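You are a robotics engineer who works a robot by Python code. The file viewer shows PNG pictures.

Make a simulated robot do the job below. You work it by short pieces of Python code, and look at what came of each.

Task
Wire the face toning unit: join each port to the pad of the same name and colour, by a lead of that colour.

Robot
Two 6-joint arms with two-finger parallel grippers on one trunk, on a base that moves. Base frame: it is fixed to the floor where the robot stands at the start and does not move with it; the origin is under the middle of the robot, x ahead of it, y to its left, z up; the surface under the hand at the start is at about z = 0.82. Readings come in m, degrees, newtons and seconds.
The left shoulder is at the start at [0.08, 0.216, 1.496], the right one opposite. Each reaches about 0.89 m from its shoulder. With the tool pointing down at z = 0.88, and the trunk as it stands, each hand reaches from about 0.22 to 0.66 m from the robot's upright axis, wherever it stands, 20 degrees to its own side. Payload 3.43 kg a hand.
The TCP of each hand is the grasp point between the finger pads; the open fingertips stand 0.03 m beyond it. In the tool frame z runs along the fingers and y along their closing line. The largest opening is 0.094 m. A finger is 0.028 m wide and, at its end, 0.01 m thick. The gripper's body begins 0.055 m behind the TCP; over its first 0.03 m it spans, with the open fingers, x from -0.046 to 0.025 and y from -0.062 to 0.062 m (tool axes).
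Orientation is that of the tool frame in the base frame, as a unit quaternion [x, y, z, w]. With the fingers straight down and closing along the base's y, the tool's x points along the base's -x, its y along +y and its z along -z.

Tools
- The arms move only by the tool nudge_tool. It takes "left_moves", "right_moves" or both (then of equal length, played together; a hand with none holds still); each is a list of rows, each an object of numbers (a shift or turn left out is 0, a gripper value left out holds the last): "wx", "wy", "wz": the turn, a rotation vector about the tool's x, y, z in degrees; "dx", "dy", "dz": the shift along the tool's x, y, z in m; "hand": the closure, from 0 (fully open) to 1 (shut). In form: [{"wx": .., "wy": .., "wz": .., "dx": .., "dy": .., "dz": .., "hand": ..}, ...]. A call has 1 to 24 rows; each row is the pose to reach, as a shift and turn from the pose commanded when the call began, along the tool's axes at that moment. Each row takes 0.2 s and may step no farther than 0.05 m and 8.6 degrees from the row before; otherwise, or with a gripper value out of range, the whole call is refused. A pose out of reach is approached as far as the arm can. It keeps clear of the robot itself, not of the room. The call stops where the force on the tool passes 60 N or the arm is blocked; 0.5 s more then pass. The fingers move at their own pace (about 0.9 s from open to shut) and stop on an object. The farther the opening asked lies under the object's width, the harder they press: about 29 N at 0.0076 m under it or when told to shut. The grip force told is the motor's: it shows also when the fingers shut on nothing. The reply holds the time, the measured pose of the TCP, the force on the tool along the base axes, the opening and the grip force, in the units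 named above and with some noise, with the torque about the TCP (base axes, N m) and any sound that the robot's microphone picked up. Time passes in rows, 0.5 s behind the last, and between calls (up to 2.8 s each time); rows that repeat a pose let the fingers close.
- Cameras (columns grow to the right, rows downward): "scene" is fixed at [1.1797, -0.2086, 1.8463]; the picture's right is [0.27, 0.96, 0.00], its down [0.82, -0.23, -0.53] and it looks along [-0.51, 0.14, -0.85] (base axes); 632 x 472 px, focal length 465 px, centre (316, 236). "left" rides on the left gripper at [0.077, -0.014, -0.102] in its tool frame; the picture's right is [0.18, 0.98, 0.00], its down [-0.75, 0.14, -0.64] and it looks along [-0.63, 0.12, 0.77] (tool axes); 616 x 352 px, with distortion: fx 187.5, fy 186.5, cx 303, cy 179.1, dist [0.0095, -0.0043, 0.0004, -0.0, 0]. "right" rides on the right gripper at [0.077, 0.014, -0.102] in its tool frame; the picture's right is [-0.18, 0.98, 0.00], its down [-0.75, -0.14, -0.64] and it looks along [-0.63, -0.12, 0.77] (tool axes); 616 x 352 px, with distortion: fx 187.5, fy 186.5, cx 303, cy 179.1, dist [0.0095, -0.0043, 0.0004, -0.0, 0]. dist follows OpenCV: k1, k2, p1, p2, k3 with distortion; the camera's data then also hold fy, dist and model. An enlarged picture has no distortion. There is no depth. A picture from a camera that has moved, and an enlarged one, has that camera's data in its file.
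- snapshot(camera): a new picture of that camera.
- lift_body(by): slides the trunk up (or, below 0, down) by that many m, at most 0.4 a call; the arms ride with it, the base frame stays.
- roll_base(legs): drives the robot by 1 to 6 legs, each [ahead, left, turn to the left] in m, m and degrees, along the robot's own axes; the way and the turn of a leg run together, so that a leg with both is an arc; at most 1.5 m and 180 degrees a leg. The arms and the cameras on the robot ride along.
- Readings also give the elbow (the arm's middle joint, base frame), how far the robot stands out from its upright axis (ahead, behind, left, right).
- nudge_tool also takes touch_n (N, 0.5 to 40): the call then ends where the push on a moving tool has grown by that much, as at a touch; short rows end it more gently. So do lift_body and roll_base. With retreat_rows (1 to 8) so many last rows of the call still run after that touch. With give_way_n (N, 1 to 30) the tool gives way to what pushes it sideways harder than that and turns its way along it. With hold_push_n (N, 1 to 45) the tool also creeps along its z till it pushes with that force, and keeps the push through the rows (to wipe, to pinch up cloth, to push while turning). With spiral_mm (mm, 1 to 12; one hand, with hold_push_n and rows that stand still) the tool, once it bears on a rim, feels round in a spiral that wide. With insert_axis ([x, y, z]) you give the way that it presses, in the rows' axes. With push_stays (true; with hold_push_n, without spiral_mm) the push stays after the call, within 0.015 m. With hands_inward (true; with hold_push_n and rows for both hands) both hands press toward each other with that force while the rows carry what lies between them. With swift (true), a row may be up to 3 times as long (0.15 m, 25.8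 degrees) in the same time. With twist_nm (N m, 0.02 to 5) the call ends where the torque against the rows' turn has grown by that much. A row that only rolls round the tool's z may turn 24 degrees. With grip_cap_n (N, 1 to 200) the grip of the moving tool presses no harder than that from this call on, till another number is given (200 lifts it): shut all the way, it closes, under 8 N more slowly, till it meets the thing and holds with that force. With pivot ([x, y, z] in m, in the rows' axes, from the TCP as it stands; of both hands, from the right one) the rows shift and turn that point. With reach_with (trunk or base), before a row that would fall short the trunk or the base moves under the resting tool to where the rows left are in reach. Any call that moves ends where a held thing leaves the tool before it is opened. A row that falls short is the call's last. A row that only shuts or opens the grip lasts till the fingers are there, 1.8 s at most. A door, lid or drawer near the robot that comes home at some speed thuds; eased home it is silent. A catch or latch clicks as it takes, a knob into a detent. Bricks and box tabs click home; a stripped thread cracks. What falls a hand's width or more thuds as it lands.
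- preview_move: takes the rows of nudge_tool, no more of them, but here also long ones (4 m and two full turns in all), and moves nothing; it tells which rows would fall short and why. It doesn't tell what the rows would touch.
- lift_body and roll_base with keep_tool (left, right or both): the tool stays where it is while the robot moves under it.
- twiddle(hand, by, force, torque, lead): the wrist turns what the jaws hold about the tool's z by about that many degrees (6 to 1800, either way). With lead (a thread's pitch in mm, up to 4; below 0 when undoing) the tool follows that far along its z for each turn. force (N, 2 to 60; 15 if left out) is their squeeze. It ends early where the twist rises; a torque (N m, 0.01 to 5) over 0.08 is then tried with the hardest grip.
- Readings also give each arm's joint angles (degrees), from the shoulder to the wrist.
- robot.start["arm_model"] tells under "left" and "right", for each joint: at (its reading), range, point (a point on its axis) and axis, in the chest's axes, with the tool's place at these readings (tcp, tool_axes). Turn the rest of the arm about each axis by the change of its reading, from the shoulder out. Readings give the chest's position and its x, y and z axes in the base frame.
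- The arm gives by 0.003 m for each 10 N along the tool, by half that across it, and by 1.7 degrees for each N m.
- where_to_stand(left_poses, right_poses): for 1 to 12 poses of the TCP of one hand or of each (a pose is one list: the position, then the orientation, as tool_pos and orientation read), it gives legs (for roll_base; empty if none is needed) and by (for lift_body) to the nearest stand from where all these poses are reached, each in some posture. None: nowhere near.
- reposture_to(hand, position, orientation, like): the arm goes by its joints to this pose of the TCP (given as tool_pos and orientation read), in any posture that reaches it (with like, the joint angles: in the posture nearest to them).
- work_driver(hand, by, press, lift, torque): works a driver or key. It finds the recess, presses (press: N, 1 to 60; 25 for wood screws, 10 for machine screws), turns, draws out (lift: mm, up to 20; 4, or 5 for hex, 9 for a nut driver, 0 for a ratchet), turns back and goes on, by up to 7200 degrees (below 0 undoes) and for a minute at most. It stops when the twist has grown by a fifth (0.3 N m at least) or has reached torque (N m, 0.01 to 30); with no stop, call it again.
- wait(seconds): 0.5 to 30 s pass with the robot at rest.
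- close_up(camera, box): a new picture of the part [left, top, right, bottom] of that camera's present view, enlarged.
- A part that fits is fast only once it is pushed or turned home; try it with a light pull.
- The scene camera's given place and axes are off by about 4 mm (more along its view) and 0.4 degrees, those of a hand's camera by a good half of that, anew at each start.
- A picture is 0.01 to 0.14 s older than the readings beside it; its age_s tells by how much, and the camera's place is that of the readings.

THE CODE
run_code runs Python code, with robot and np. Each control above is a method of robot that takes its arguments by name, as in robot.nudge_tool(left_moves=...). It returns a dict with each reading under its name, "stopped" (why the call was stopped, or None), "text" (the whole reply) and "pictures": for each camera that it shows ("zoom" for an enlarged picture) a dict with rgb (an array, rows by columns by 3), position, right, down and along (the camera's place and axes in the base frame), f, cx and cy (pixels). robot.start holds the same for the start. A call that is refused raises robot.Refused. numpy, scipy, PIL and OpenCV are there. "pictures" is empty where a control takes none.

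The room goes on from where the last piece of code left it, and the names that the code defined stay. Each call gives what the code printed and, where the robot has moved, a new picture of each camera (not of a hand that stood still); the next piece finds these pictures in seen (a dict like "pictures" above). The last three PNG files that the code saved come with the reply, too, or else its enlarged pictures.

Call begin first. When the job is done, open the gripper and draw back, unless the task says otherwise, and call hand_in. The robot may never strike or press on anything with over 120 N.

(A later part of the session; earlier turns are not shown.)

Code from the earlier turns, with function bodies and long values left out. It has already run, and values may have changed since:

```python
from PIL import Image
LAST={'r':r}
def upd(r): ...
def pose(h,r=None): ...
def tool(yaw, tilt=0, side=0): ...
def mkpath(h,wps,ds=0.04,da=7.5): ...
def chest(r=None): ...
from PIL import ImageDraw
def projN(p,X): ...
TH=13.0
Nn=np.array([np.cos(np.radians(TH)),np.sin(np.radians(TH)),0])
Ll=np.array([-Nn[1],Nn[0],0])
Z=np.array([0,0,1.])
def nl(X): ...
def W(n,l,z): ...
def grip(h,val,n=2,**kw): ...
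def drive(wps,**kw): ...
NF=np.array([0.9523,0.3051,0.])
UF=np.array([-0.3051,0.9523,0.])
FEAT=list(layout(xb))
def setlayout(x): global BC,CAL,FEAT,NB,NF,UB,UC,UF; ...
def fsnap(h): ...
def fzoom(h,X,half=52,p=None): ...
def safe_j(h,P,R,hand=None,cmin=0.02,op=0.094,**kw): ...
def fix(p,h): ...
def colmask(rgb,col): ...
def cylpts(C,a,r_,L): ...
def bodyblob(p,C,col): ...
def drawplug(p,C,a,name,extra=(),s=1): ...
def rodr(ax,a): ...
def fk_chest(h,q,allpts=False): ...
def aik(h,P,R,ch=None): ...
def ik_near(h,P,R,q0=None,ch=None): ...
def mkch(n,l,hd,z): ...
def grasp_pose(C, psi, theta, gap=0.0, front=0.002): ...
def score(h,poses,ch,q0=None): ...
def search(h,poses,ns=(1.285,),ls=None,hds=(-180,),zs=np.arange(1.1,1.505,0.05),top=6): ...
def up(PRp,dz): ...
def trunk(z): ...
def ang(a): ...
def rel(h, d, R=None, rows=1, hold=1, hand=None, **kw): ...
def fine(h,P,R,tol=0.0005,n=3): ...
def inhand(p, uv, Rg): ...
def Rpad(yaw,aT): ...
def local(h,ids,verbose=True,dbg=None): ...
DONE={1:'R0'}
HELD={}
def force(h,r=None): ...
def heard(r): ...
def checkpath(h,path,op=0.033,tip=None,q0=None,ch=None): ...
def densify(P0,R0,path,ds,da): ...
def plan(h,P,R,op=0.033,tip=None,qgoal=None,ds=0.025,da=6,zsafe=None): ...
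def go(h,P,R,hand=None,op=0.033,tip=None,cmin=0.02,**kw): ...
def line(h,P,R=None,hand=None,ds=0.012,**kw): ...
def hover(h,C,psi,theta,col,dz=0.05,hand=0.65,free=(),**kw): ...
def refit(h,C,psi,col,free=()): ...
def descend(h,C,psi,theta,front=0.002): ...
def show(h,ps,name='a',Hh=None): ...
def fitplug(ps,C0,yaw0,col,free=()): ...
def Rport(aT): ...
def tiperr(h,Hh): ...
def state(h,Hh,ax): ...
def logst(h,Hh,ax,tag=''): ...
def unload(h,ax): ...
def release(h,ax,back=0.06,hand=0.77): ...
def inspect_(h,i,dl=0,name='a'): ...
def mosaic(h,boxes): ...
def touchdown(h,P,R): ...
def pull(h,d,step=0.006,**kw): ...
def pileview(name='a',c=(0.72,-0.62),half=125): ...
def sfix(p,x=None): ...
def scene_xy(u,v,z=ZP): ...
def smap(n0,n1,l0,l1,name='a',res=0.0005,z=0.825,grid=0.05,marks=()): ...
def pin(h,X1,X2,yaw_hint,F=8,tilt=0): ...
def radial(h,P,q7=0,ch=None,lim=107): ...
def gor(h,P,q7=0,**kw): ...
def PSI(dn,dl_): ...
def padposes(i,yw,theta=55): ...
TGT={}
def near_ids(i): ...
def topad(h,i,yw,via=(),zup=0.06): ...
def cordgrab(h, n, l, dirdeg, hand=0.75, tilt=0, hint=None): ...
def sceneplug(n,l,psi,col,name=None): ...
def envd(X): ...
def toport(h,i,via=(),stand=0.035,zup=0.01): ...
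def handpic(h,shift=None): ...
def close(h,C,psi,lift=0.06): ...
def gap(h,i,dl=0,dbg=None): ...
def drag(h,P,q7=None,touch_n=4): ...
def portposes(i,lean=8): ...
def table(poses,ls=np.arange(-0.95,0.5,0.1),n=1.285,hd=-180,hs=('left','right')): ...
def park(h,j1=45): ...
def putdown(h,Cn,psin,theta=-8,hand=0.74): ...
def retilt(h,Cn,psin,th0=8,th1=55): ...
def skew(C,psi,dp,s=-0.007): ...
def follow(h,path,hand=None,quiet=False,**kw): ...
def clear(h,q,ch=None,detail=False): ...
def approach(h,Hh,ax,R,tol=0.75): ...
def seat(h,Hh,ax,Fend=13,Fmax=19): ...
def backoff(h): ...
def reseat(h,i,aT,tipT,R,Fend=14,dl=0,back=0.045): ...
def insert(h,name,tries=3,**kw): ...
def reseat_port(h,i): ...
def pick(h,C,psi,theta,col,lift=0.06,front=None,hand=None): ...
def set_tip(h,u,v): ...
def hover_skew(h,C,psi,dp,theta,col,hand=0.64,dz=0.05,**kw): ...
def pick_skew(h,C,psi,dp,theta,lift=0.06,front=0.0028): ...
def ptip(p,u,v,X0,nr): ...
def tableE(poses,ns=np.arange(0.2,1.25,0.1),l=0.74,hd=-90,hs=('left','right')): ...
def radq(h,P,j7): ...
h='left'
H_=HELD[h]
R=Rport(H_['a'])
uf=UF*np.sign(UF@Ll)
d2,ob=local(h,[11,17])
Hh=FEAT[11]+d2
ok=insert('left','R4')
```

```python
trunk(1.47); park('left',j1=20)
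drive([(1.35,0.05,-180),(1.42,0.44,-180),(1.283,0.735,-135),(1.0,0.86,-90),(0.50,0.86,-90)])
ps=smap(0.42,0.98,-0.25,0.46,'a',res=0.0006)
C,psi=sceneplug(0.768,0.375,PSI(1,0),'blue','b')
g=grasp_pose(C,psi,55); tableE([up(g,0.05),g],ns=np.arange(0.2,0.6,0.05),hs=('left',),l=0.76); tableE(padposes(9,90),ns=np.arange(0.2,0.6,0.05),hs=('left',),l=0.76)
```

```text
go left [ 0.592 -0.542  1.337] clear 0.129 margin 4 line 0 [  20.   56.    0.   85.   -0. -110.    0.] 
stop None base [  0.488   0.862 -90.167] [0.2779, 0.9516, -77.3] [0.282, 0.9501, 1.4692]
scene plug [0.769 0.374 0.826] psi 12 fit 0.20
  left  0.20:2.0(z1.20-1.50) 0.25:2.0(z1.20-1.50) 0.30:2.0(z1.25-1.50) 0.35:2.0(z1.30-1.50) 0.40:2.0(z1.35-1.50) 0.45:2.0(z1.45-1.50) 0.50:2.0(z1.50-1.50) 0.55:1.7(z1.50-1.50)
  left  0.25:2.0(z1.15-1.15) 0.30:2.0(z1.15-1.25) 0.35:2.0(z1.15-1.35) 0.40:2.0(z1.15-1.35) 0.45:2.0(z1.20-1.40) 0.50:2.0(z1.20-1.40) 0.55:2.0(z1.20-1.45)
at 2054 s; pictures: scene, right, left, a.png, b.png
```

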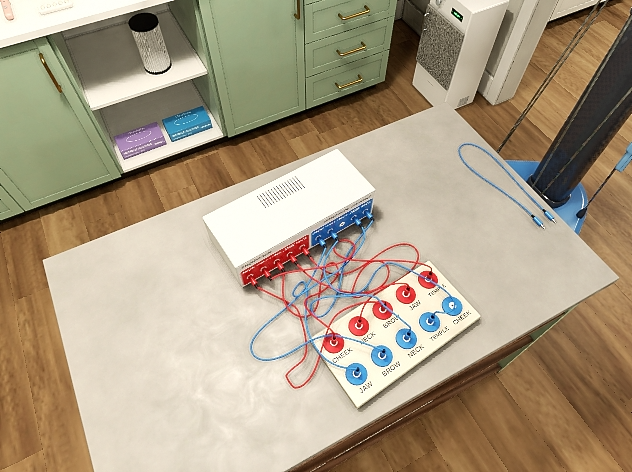

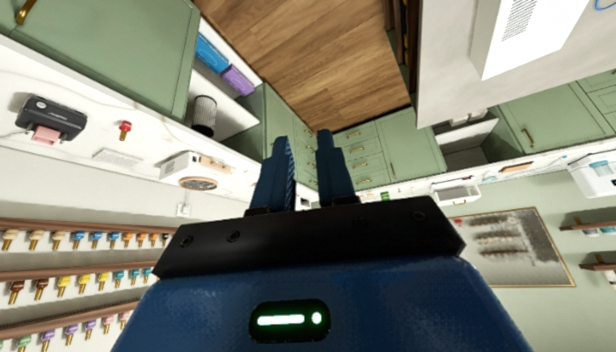

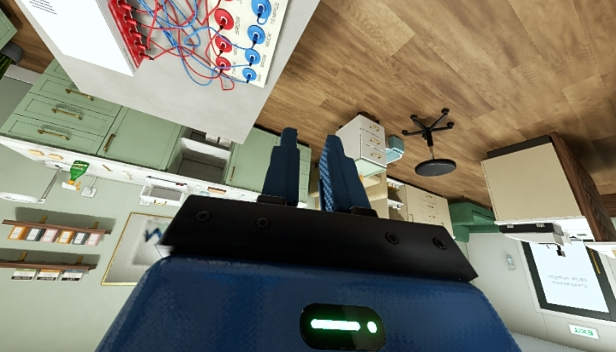

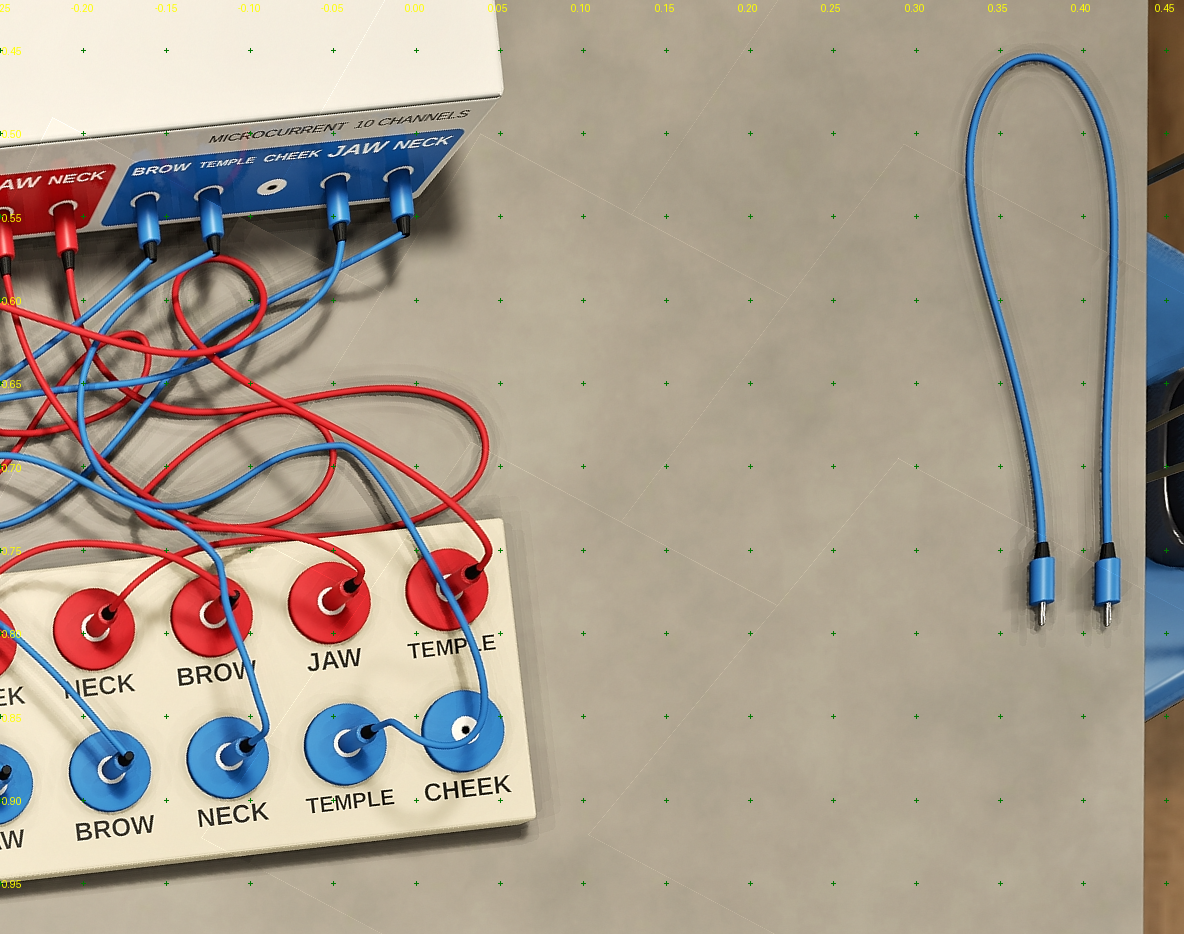

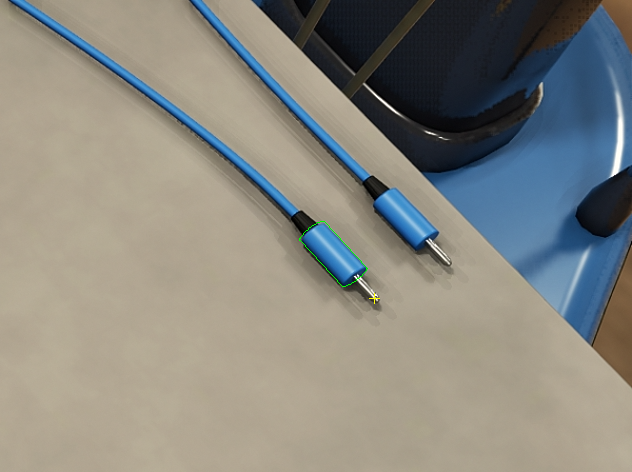

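```python
drive([(0.36,0.755,-90)]); trunk(1.34)
b=score('left',[up(g,0.05),g],chest()); print(b[:3],np.round(b[3][0]), score('left',padposes(9,90),chest())[:3])
C0=C.copy(); gor('left',W(0.72,0.28,1.02),0)
C,psi=hover('left',C,psi,55,'blue',hand=0.60,qgoal=b[3][0])
```

```text
stop None base [  0.355   0.753 -90.144] [0.18, 0.8149, -77.0] [0.1769, 0.814, 1.4702]
(2, 18.760641522590134, np.float64(0.042531124494417524)) [   1.   -9.    0.  113.  -55.  -96. -103.] (2, np.float64(22.312630370078935), np.float64(0.09103850482489416))
go left [0.719 0.282 1.019] clear 0.104 margin 3 joint 0 [  20.    6.    0.  133.    0. -106.    0.] 
go left [0.747 0.376 0.897] clear 0.044 margin 7 line 0 [   1.   -9.    0.  113.  -56.  -96. -103.] 
plug [0.7703 0.3771 0.826 ] psi 12.6 fit 0.07
at 2070 s; pictures: scene, right, left, a.png
```

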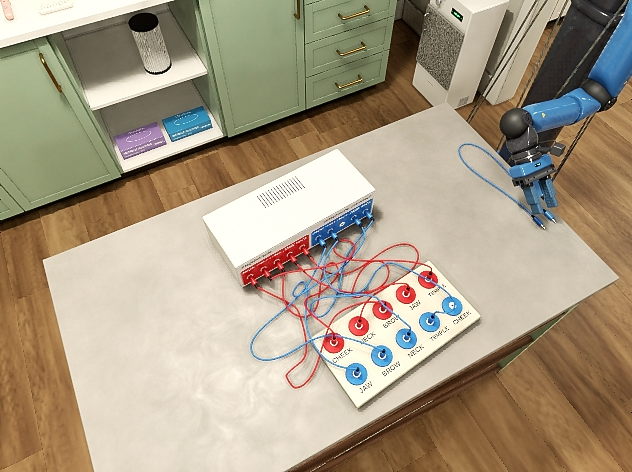

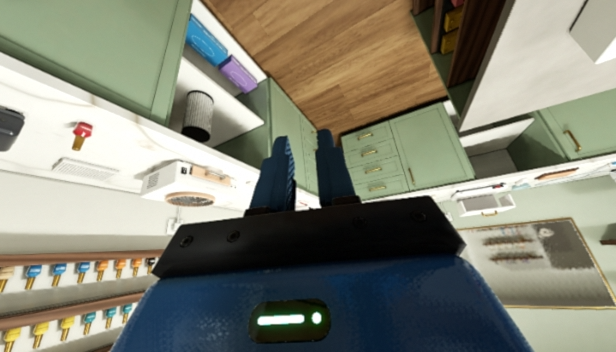

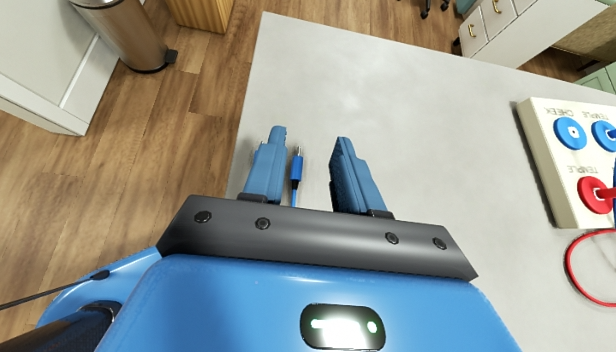

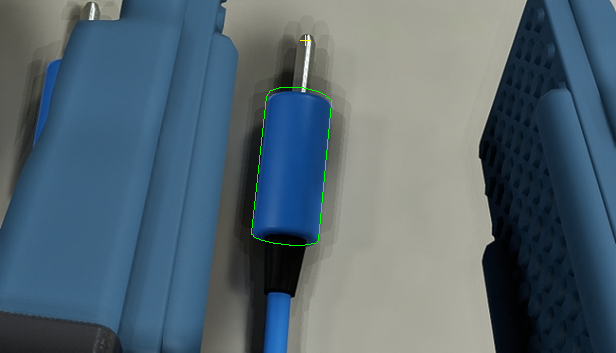

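```python
pick('left',C,psi,55,'blue',lift=0.05,front=0.0025,hand=0.74)
h='left'; H_=HELD[h]; P,R=pose(h); path=mkpath(h,[(P-Ll*0.17+Nn*0.06,R)],0.02,5); print(checkpath(h,path,0.012)[0]); assert checkpath(h,path,0.012)[0]>0.02
r=follow(h,path,quiet=True); print(force(h))
```

```text
touch True err mm [0.2 0.8 0.4] [ 0.7 -0.1  0.8]
refit shift mm [0.6 0.4 0. ] dpsi -0.3 fit 0.06
open 0.0107 tip [0.01   0.     0.0538]
lifted: open 0.0107 [0.4 0.2 0.7] None
0.04867162402419484
[0.  0.4 0.1]
at 2082 s; pictures: scene, left, a.png
```

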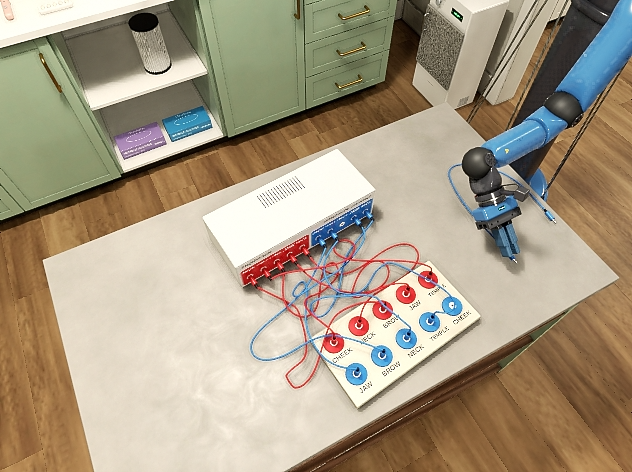

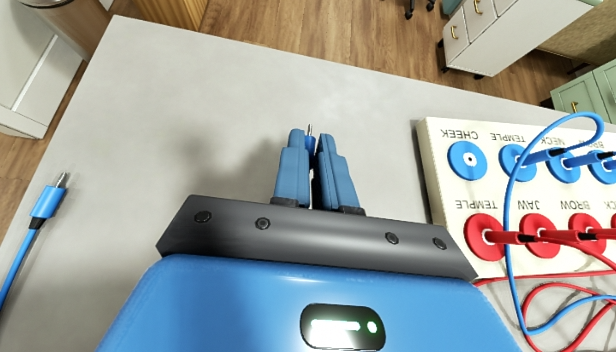

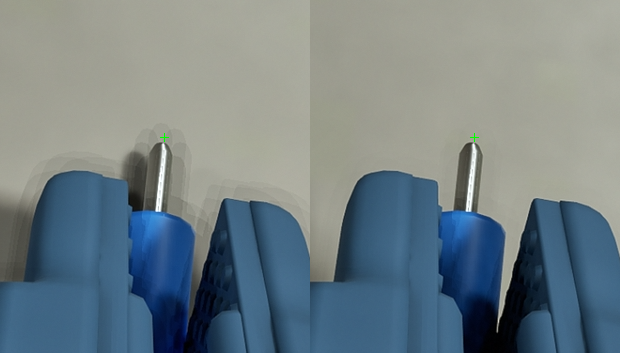

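```python
set_tip(h,163,143)
topad(h,9,90,via=[W(0.85,0.15,0.90),FEAT[9]+Ll*0.06+Z*0.025],zup=0.022)
```

```text
tip [0.01   0.     0.0538] -> [ 0.0094 -0.0002  0.053 ]
go left [0.851 0.172 0.948] clear 0.052 margin 21 line 0 [ 36.  22.   0.  93.  20. -85. -32.] 
go left [0.863 0.101 0.921] clear 0.031 margin 32 line 0 [ 32.  32.   0.  71.  18. -74. -33.] 
go left [0.865 0.041 0.919] clear 0.022 margin 43 line 0 [ 30.  43.   0.  52.  18. -64. -33.] 
 local [(9, np.float64(8.14))] offset nlz mm [0.1998 0.3258 0.6905] rms 0.24
at 2093 s; pictures: scene, left, a.png
```

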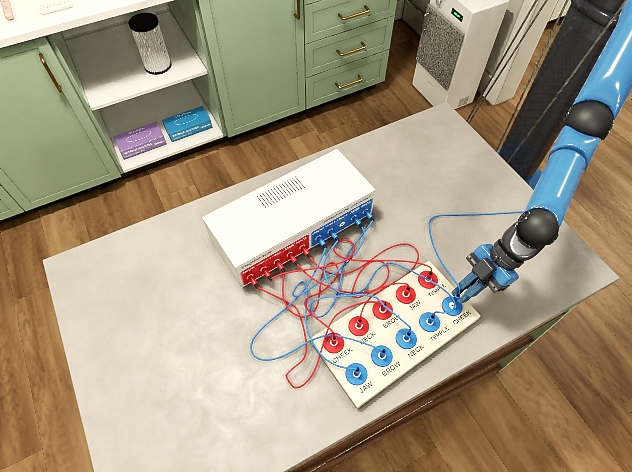

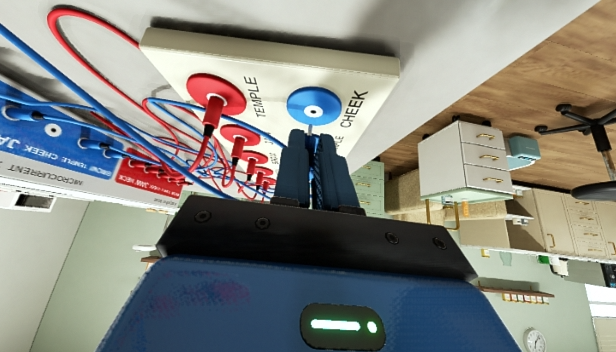

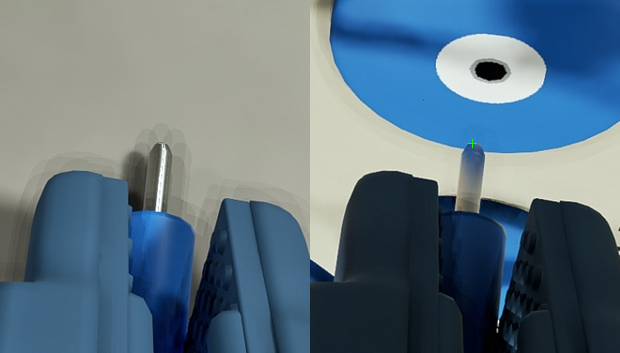

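```python
ok=insert('left','B5'); print(ok,DONE)
```

```text
start(6) depth -5.0 lat [-1.7 -1.3  0. ] Fax -0.2 Flat [ 0.3 -0.3  0. ] open 0.0106  
 first depth 6.3 lat [-0.3 -1.3  0. ] Fax 2.6 Flat [-0.1 -1.1  0. ] open 0.0106  
  9.4/3N 10.4/6N 9.9/8N 11.8/8N 13.0/9N 14.8/8N*SNAP 14.8/11N 14.8/14N 14.8/15N | lat [-0.3 -0.2  0. ] Flat 3.0
 unloaded [0.33 0.83 2.8 ]
 released None [ 0.2 -0.3  0.3]
gap (-0.23, 57)
True {1: 'R0', 14: 'R0', 2: 'R3', 10: 'R3', 19: 'B2', 7: 'B2', 15: 'B3', 6: 'B3', 0: 'R2', 12: 'R2', 5: 'B1', 18: 'B1', 3: 'R1', 13: 'R1', 4: 'R4', 8: 'B4', 16: 'B4', 11: 'R4', 9: 'B5'}
at 2118 s; pictures: scene, left, a.png
```

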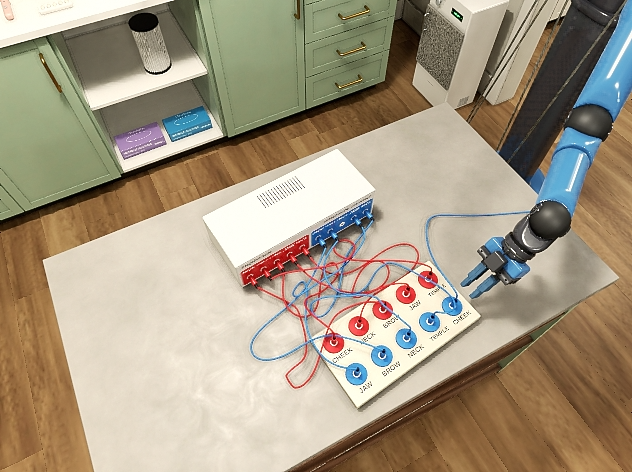

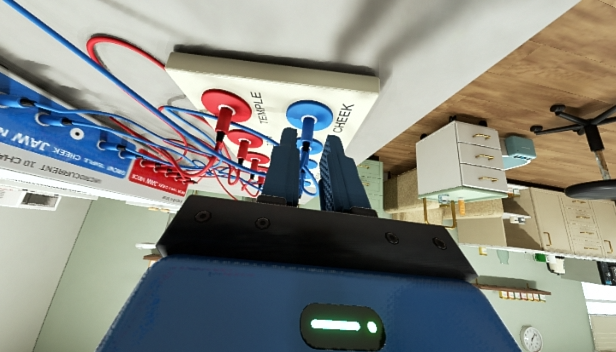

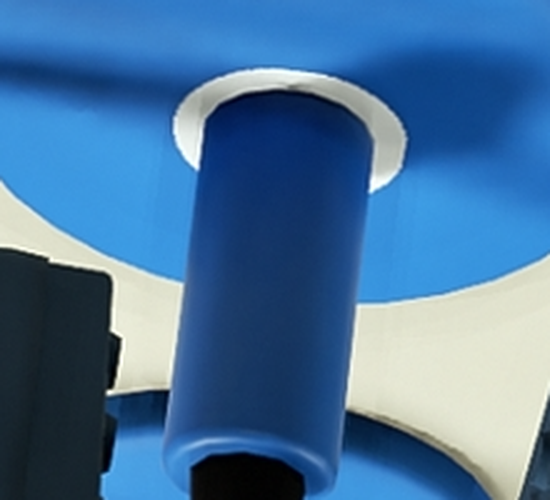

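```python
P,R=pose('left'); rel('left',-R[:,2]*0.02+Z*0.08,rows=4,touch_n=5)
trunk(1.47); park('left',j1=20)
drive([(0.42,0.86,-90),(1.0,0.86,-90),(1.29,0.74,-135),(1.42,0.46,-180),(1.33,0.46,-180)])
ps=smap(0.45,0.98,-0.25,0.47,'a',res=0.0007)
```

```text
!! off target by 0.0047 m 0.5 deg
go left [0.793 0.061 1.338] clear 0.286 margin 5 line 0 [  20.   55.    0.   85.    0. -110.   -0.] 
stop None base [   1.336    0.455 -180.455] [1.2018, 0.7372, -167.5] [1.1998, 0.7435, 1.4711]
at 2137 s; pictures: scene, right, left, a.png
```

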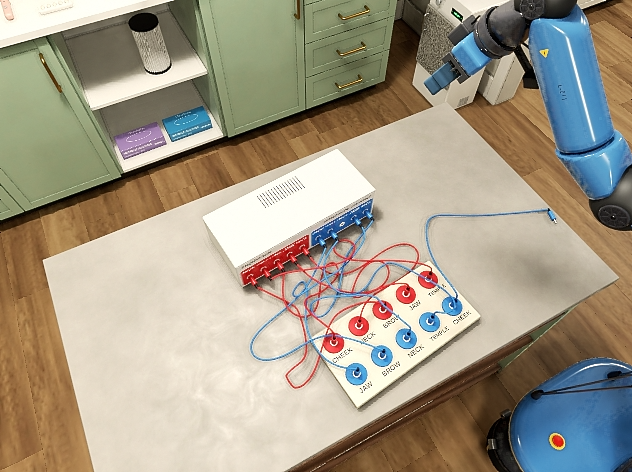

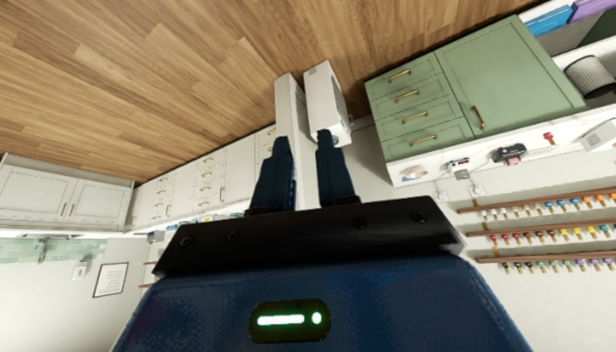

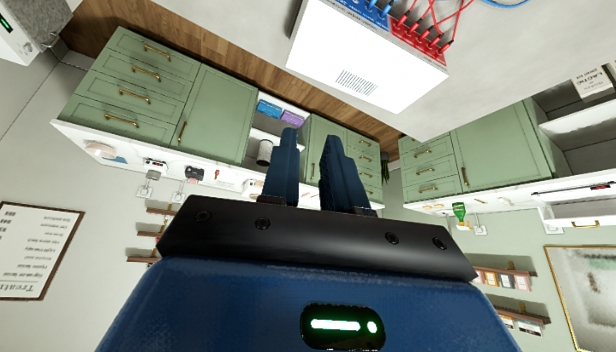

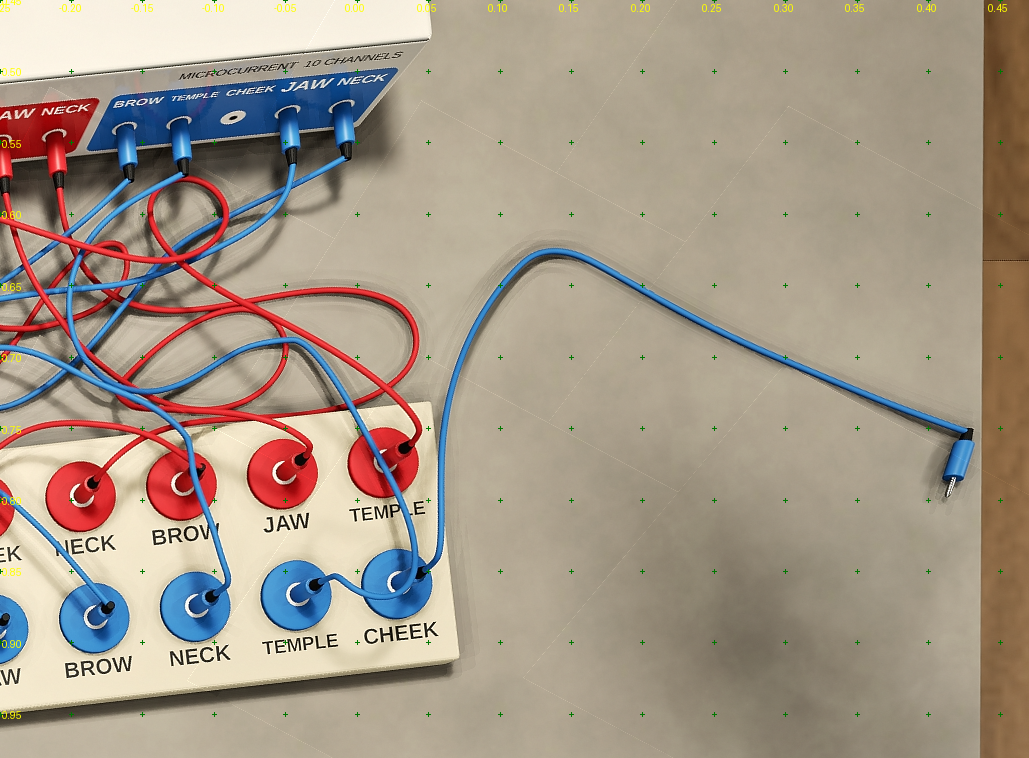

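```python
CL,psiL=sceneplug(0.772,0.421,PSI(0.95,-0.3),'blue','b')
g=grasp_pose(CL,psiL,-4); o=search('left',[up(g,0.06),g],ns=(1.30,),ls=(0.4,0.5,0.6,0.7,0.75,0.8),hds=(-180,-165),zs=(1.44,1.47),top=14)
table(portposes(17,4),ls=np.arange(-0.1,0.35,0.05),hs=('left',))
```

```text
scene plug [0.772 0.42  0.826] psi -5 fit 0.28
left sc 2.00 base 1.30 0.70 -180 z 1.47 margin 17 clear 0.104 [  7.  19.   0.  74.  -2. -96. 154.]
left sc 2.00 base 1.30 0.75 -180 z 1.47 margin 20 clear 0.104 [ 13.  20.   0.  71.  -2. -95. 148.]
left sc 2.00 base 1.30 0.75 -165 z 1.44 margin 20 clear 0.104 [ -5.  30.   0.  61.  -2. -95. 151.]
left sc 2.00 base 1.30 0.80 -180 z 1.44 margin 16 clear 0.104 [ 19.  22.   0.  73.  -2. -99. 143.]
left sc 2.00 base 1.30 0.80 -180 z 1.47 margin 22 clear 0.104 [ 19.  23.   0.  67.  -2. -93. 143.]
left sc 2.00 base 1.30 0.80 -165 z 1.44 margin 18 clear 0.104 [  0.  33.   0.  57.  -2. -93. 146.]
left sc 2.00 base 1.30 0.70 -165 z 1.44 margin 15 clear 0.104 [-10.  29.   0.  63.  -2. -96. 157.]
left sc 1.98 base 1.30 0.70 -165 z 1.47 margin 15 clear 0.104 [-10.  30.   0.  56.  -2. -90. 157.]
left sc 1.96 base 1.30 0.75 -180 z 1.44 margin 14 clear 0.104 [  13.   20.    0.   77.   -2. -101.  148.]
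left sc 1.90 base 1.30 0.70 -180 z 1.44 margin 14 clear 0.104 [   7.   19.    0.   79.   -2. -101.  154.]
left sc 1.65 base 1.30 0.75 -165 z 1.47 margin 10 clear 0.104 [ -5.  31.   0.  54.  -2. -88. 152.]
left sc 1.35 base 1.30 0.60 -180 z 1.44 margin 5 clear 0.104 [  -5.   18.    0.   80.   -1. -102.  167.]
left sc 1.34 base 1.30 0.60 -180 z 1.47 margin 5 clear 0.104 [ -5.  18.   0.  74.  -1. -96. 167.]
left sc 1.28 base 1.30 0.60 -165 z 1.44 margin 4 clear 0.104 [-21.  29.   0.  63.  -1. -96. 168.]
left  -0.10:1.4(z1.25-1.25) -0.05:1.5(z1.30-1.30) 0.00:1.7(z1.30-1.30) 0.05:1.6(z1.30-1.35) 0.10:1.8(z1.35-1.35) 0.15:1.7(z1.35-1.35) 0.20:1.6(z1.30-1.30) 0.25:1.7(z1.30-1.30) 0.30:1.4(z1.25-1.30)
at 2137 s; pictures: b.png
```

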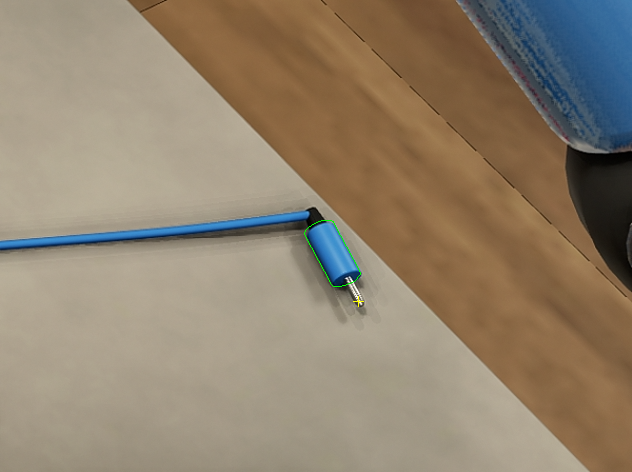

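```python
park('right',j1=0); drive([(1.30,0.73,-180)])
b=score('left',[up(g,0.05),g],chest()); print(b[:3],np.round(b[3][0]))
gor('left',W(0.76,0.42,1.05),0)
C,psi=hover('left',CL,psiL,-4,'blue',hand=0.62,qgoal=b[3][0])
```

```text
go right [0.608 0.676 1.337] clear 0.272 margin 4 line 0 [  -0.   55.    0.   85.    0. -110.   -0.] 
stop None base [   1.3      0.735 -179.921] [1.1032, 1.0043, -167.0] [1.1011, 1.0083, 1.4716]
(2, 21.207815077986538, np.float64(0.10406941072301777)) [ 11.  20.   0.  70.  -2. -93. 150.]
go left [0.759 0.417 1.05 ] clear 0.140 margin 4 joint 0 [  12.   15.    0.  103.    0. -106.    0.] 
go left [0.767 0.42  0.902] clear 0.050 margin 9 line 0 [ 11.  20.   0.  70.  -2. -94. 151.] 
plug [0.7741 0.4227 0.826 ] psi -5.5 fit 0.05
at 2152 s; pictures: scene, right, left, a.png
```

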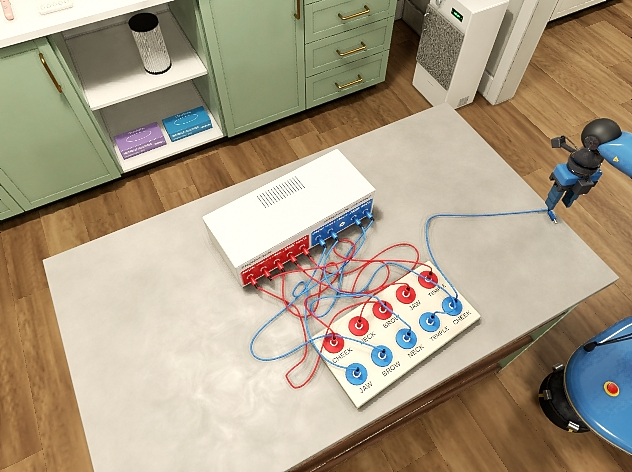

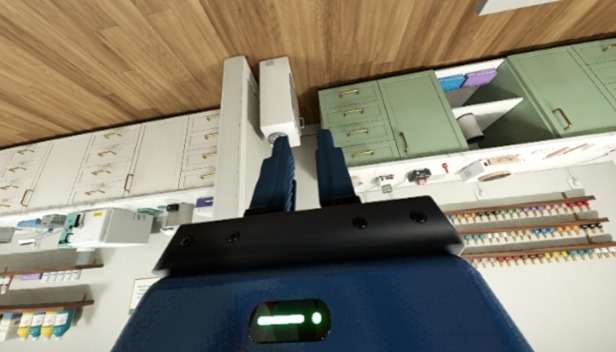

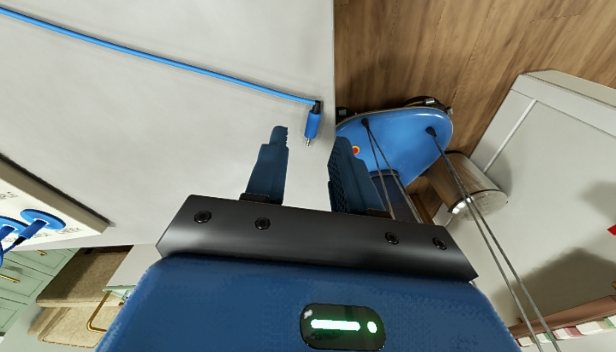

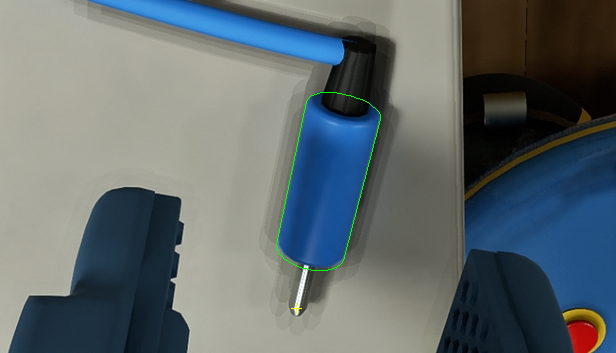

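```python
pick('left',C,psi,-4,'blue',lift=0.06,front=0.002,hand=0.76)
```

```text
touch True err mm [-0.6  1.6 -0.4] [ 1.5 -0.3  1.7]
refit shift mm [ 24.  -26.7   0. ] dpsi -78.6 fit 6.27
open 0.0103 tip [-0.0312  0.      0.0275]
lifted: open 0.0103 [ 0.7  0.1 -1.2] None
at 2162 s; pictures: scene, left, a.png
```

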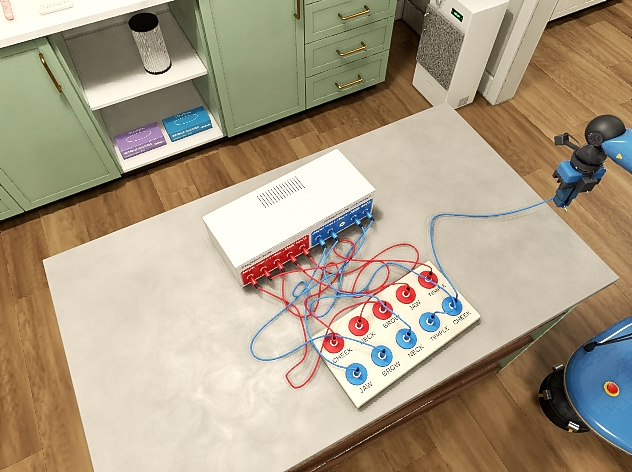

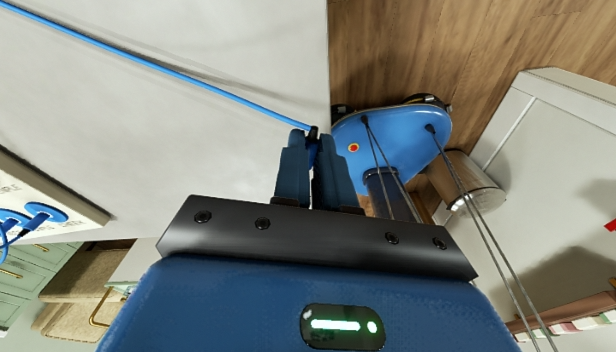

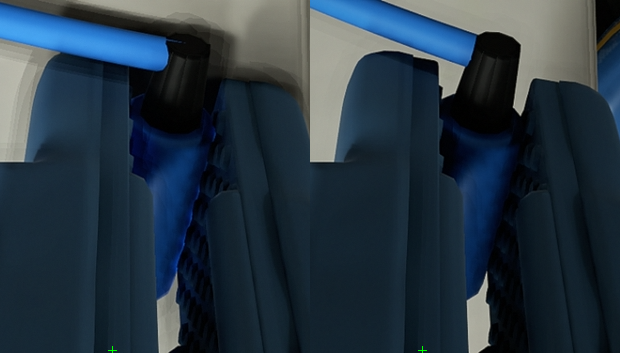

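```python
h='left'; H_=HELD[h]
gor(h,W(0.69,0.40,1.10),0,op=0.012,tip=H_['tip'])
drive([(1.32,0.45,-180),(1.283,0.12,-180)]); print(force(h),nl(pose(h)[0]))
trunk(1.345); print(nl(pose(h)[0]), score(h,portposes(17,4),chest())[:3])
R=Rport(H_['a'])
go(h,FEAT[17]+NF*0.016+Z*0.04-uf*0.044-R@H_['tip'],R,op=0.012,tip=H_['tip'],ds=0.02,da=5,cmin=0.008); upd(robot.wait(seconds=0.5))
d2,ob=local(h,[17]); show(h,[H_['pic'],handpic(h)]); Image.fromarray(fzoom(h,FEAT[17],52)['rgb']).save('b.png')
```

```text
go left [0.691 0.4   1.101] clear 0.067 margin 8 line 0 [  12.   28.    0.   94.   -0. -107.   -0.] 
stop None base [   1.286    0.127 -179.768] [1.222, 0.4108, -166.6] [1.2246, 0.413, 1.4703]
[-0.4 -0.7  0.5] [ 0.6774 -0.2053  1.1022]
[ 0.6765 -0.2085  0.9764] (np.float64(1.735888942399808), np.float64(11.893353808811334), np.float64(0.033004954096766834))
go left [ 0.608 -0.138  0.924] clear 0.016 margin 9 line 0 [  4.  41.   0.  61.  -0. -98.   1.] 
 local [(17, np.float64(8.12))] offset nlz mm [ 0.7708  0.9749 -0.537 ] rms 0.34
at 2177 s; pictures: scene, right, left, a.png, b.png
```

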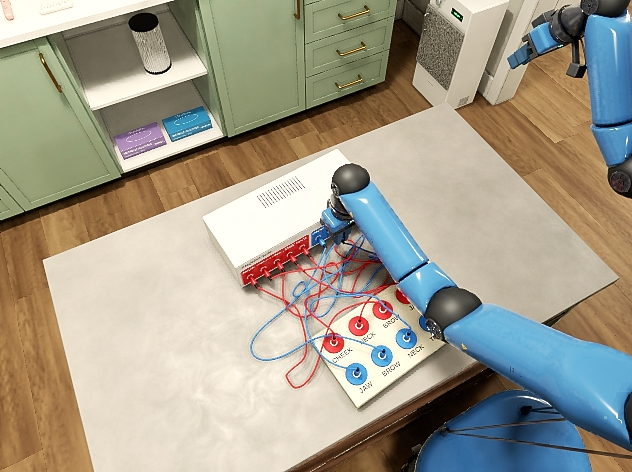

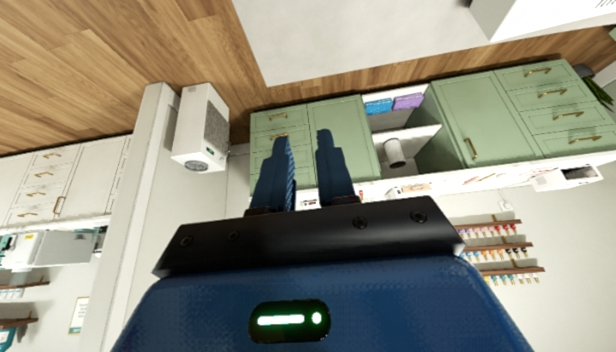

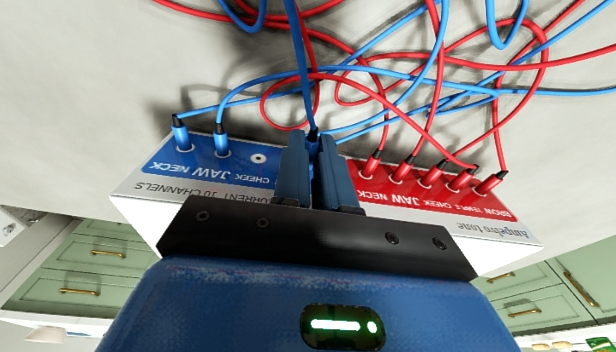

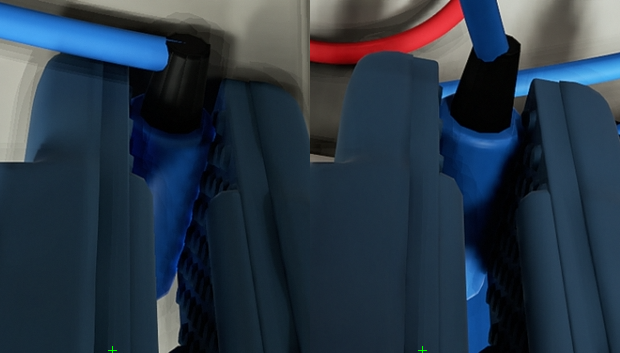

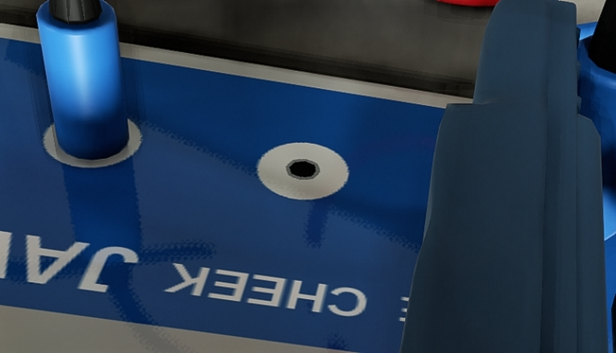

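```python
Hh=FEAT[17]+d2; TGT[h]=(17,Hh,-NF,R,d2)
line(h,Hh+NF*0.010+Z*0.035-R@H_['tip'],R,ds=0.015); r=line(h,Hh+NF*0.007-R@H_['tip'],R,touch_n=4,ds=0.008); print(force(h),LAST['r']['stopped'])
show(h,[H_['pic'],handpic(h)],'b')
assert not LAST['r']['stopped']
ok=insert('left','B5'); print(ok,DONE)
```

```text
[ 0.   0.2 -0.2] None
 start(1) depth -3.2 lat [ 0.  -0.4  0.1] Fax -0.1 Flat [ 0.  -0.  -0.2] open 0.0103  
 first depth 5.9 lat [ 0.  -0.3 -0.6] Fax 1.8 Flat [ 0.2 -2.   1. ] open 0.0103  
  8.5/3N 9.4/5N 12.7/8N 12.8/11N 15.2/8N*SNAP 17.5/8N 17.6/13N 17.6/17N | lat [ 0.2 -1.9 -0.5] Flat 2.1
 unloaded [ 1.18  2.01 -1.16]
 released None [0.5 0.  0.4]
gap (-0.31, 59)
True {1: 'R0', 14: 'R0', 2: 'R3', 10: 'R3', 19: 'B2', 7: 'B2', 15: 'B3', 6: 'B3', 0: 'R2', 12: 'R2', 5: 'B1', 18: 'B1', 3: 'R1', 13: 'R1', 4: 'R4', 8: 'B4', 16: 'B4', 11: 'R4', 9: 'B5', 17: 'B5'}
at 2198 s; pictures: scene, left, b.png, a.png
```

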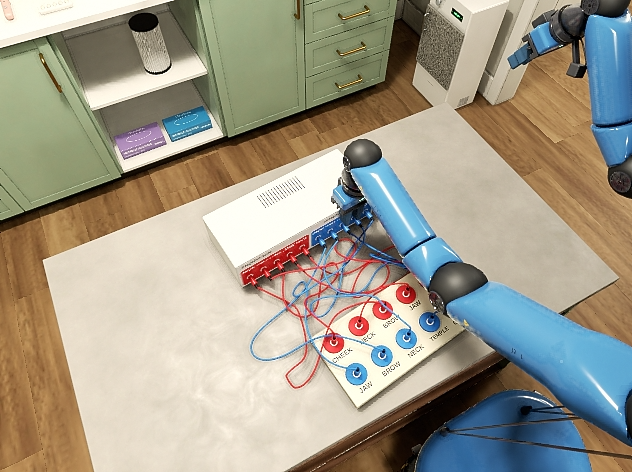

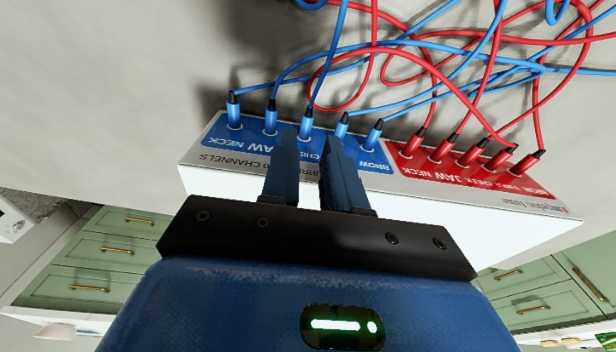

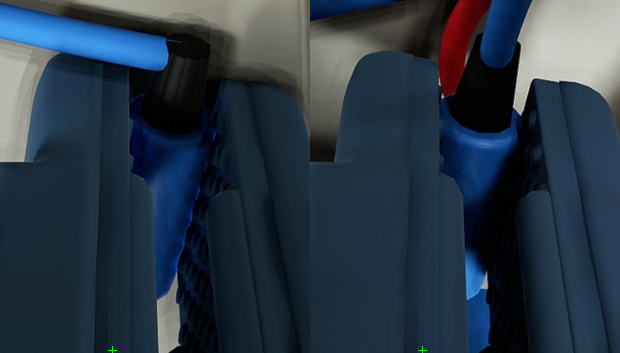

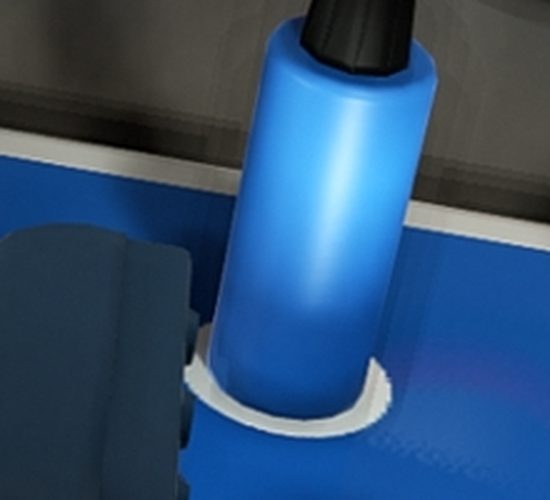

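```python
h='left'; GAPS={}; CROPS={}
def crop_(h,i):
    nr=Z if i<10 else NF; X=FEAT[i]; z=fzoom(h,X+nr*0.006,52); uv=projN(z,X+nr*0.006).astype(int)
    u=int(np.clip(uv[0],100,516)); v=int(np.clip(uv[1],100,252)); im=Image.fromarray(z['rgb'][v-100:v+100,u-100:u+100]).resize((240,240),Image.LANCZOS)
    ImageDraw.Draw(im).text((4,4),'%d %s'%(i,GAPS.get(i)),fill=(255,255,0)); return np.array(im)
tipT=np.array([-0.031,0,0.027]); Rr=Rport(np.array([-np.cos(np.radians(4)),0,np.sin(np.radians(4))]))
rel(h,Z*0.012+NF*0.004,rows=3,hand=0.2); grip(h,0.2,2)
def checkports(pairs):
    for a_,b_ in pairs:
        go(h,(FEAT[a_]+FEAT[b_])/2+Z*0.075+NF*0.004-Rr@tipT,Rr,op=0.08,cmin=0.003,ds=0.02); upd(robot.wait(seconds=0.5))
        for i in (a_,b_): GAPS[i]=gap(h,i); CROPS[i]=crop_(h,i)
checkports([(19,18),(17,16),(15,14)]); print(GAPS)
Image.fromarray(np.vstack([np.hstack([CROPS[i] for i in (19,18,17)]),np.hstack([CROPS[i] for i in (16,15,14)])])).save('a.png')
```

```text
go left [ 0.585 -0.041  0.959] clear 0.021 margin 9 line 0.06 [ -5.  47.   0.  56.  -1. -99.  11.] 
go left [ 0.592 -0.114  0.962] clear 0.021 margin 14 line 0 [   2.   46.    0.   60.   -1. -101.    4.] 
go left [ 0.599 -0.192  0.959] clear 0.021 margin 14 line 0 [   9.   46.    0.   59.    0. -100.   -3.] 
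{19: (-0.22, 58), 18: (-0.22, 59), 17: (-0.28, 59), 16: (-0.22, 59), 15: (-0.25, 59), 14: (-0.13, 59)}
at 2206 s; pictures: scene, left, a.png
```

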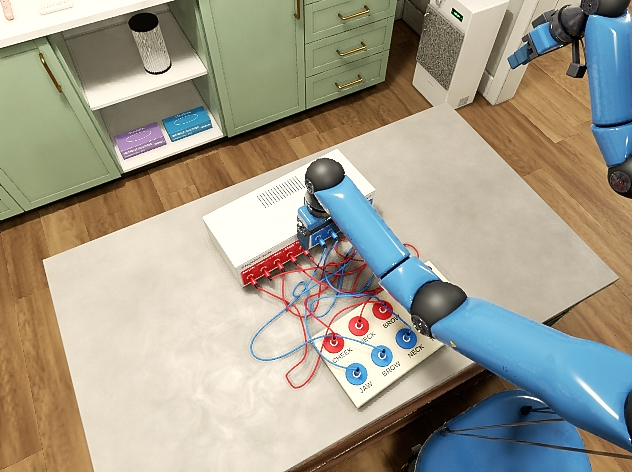

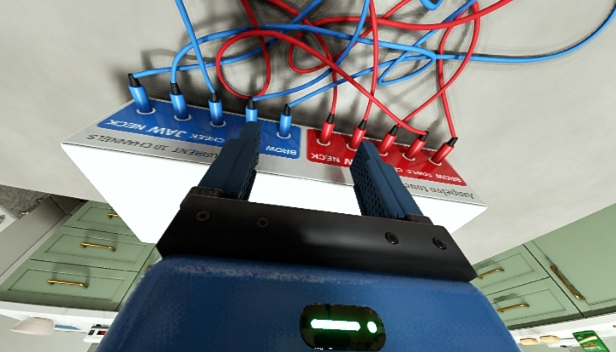

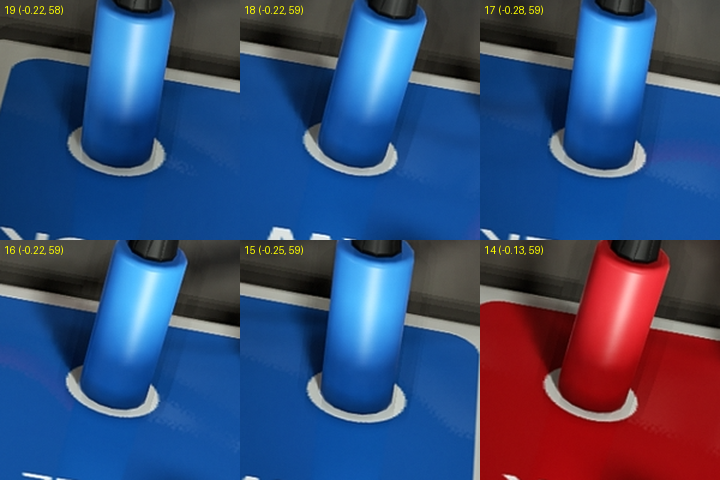

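```python
rel(h,NF*0.02+Z*0.04,rows=4); drive([(1.285,-0.08,-180)])
checkports([(11,10),(13,12)]); print(GAPS)
Image.fromarray(np.hstack([CROPS[i] for i in (13,12,11,10)])).save('a.png')
```

```text
stop None base [   1.285   -0.079 -179.932] [1.2689, 0.2167, -167.0] [1.2695, 0.2124, 1.3468]
go left [ 0.615 -0.344  0.961] clear 0.021 margin 7 line 0 [   5.   41.    0.   68.    0. -105.    1.] 
go left [ 0.607 -0.273  0.96 ] clear 0.021 margin 11 line 0 [  -2.   42.    0.   65.   -1. -104.    8.] 
{19: (-0.22, 58), 18: (-0.22, 59), 17: (-0.28, 59), 16: (-0.22, 59), 15: (-0.25, 59), 14: (-0.13, 59), 11: (-0.28, 59), 10: (-0.25, 59), 13: (-0.25, 59), 12: (-0.28, 59)}
at 2213 s; pictures: scene, right, left, a.png
```

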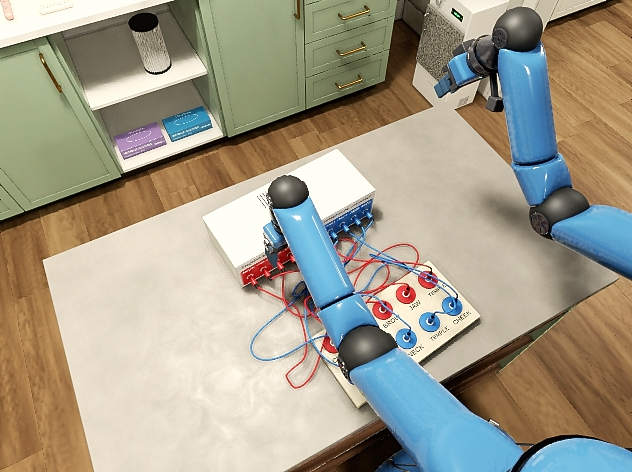

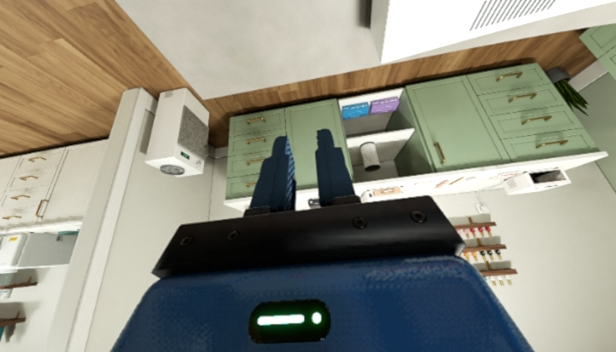

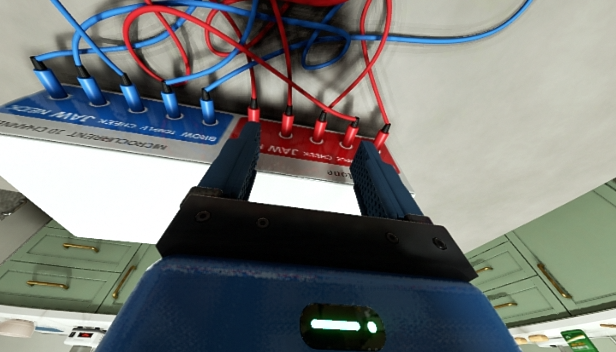

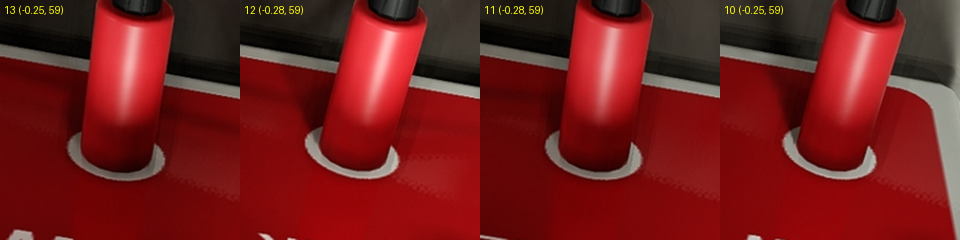

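```python
rel(h,NF*0.02+Z*0.04,rows=4); trunk(1.45); gor(h,W(0.72,-0.27,1.13),0,op=0.08)
drive([(1.47,0.05,-180)])
Rv=tool(TH+180-5,30)
def lookpads(l,ids):
    P=W(0.965,l,0.925)-Rv[:,2]*0.03; go(h,P,Rv,op=0.08,ds=0.025); upd(robot.wait(seconds=0.5))
    for i in ids: GAPS[i]=gap(h,i); CROPS[i]=crop_(h,i)
lookpads(-0.235,[0,1,5,6]); lookpads(-0.10,[2,3,7,8]); lookpads(0.035,[4,9])
print({i:GAPS[i] for i in range(10)})
Image.fromarray(np.vstack([np.hstack([CROPS[i] for i in range(5)]),np.hstack([CROPS[i] for i in range(5,10)])])).save('a.png')
```

```text
go left [ 0.719 -0.27   1.13 ] clear 0.118 margin 2 line 0 [  -3.   15.    0.  120.    0. -105.   -0.] 
stop None base [   1.474    0.054 -180.098] [1.4242, 0.3834, -167.0] [1.4237, 0.3845, 1.4488]
go left [ 0.979 -0.235  0.954] clear 0.054 margin 13 line 0 [ 14.  -5.   0. 110.  10. -76. -19.] 
go left [ 0.979 -0.1    0.948] clear 0.048 margin 36 line 0 [-10.  -6.   0. 110.  -2. -74.   5.] 
go left [0.981 0.032 0.95 ] clear 0.046 margin 38 line 0 [-31.   1.   0. 103. -13. -77.  26.] 
{0: (-0.13, 61), 1: (-0.97, 62), 2: (0.63, 63), 3: (-0.13, 64), 4: (0.15, 64), 5: (-0.28, 52), 6: (-0.2, 54), 7: (-0.27, 55), 8: (-0.13, 56), 9: (-0.2, 57)}
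at 2228 s; pictures: scene, right, left, a.png
```

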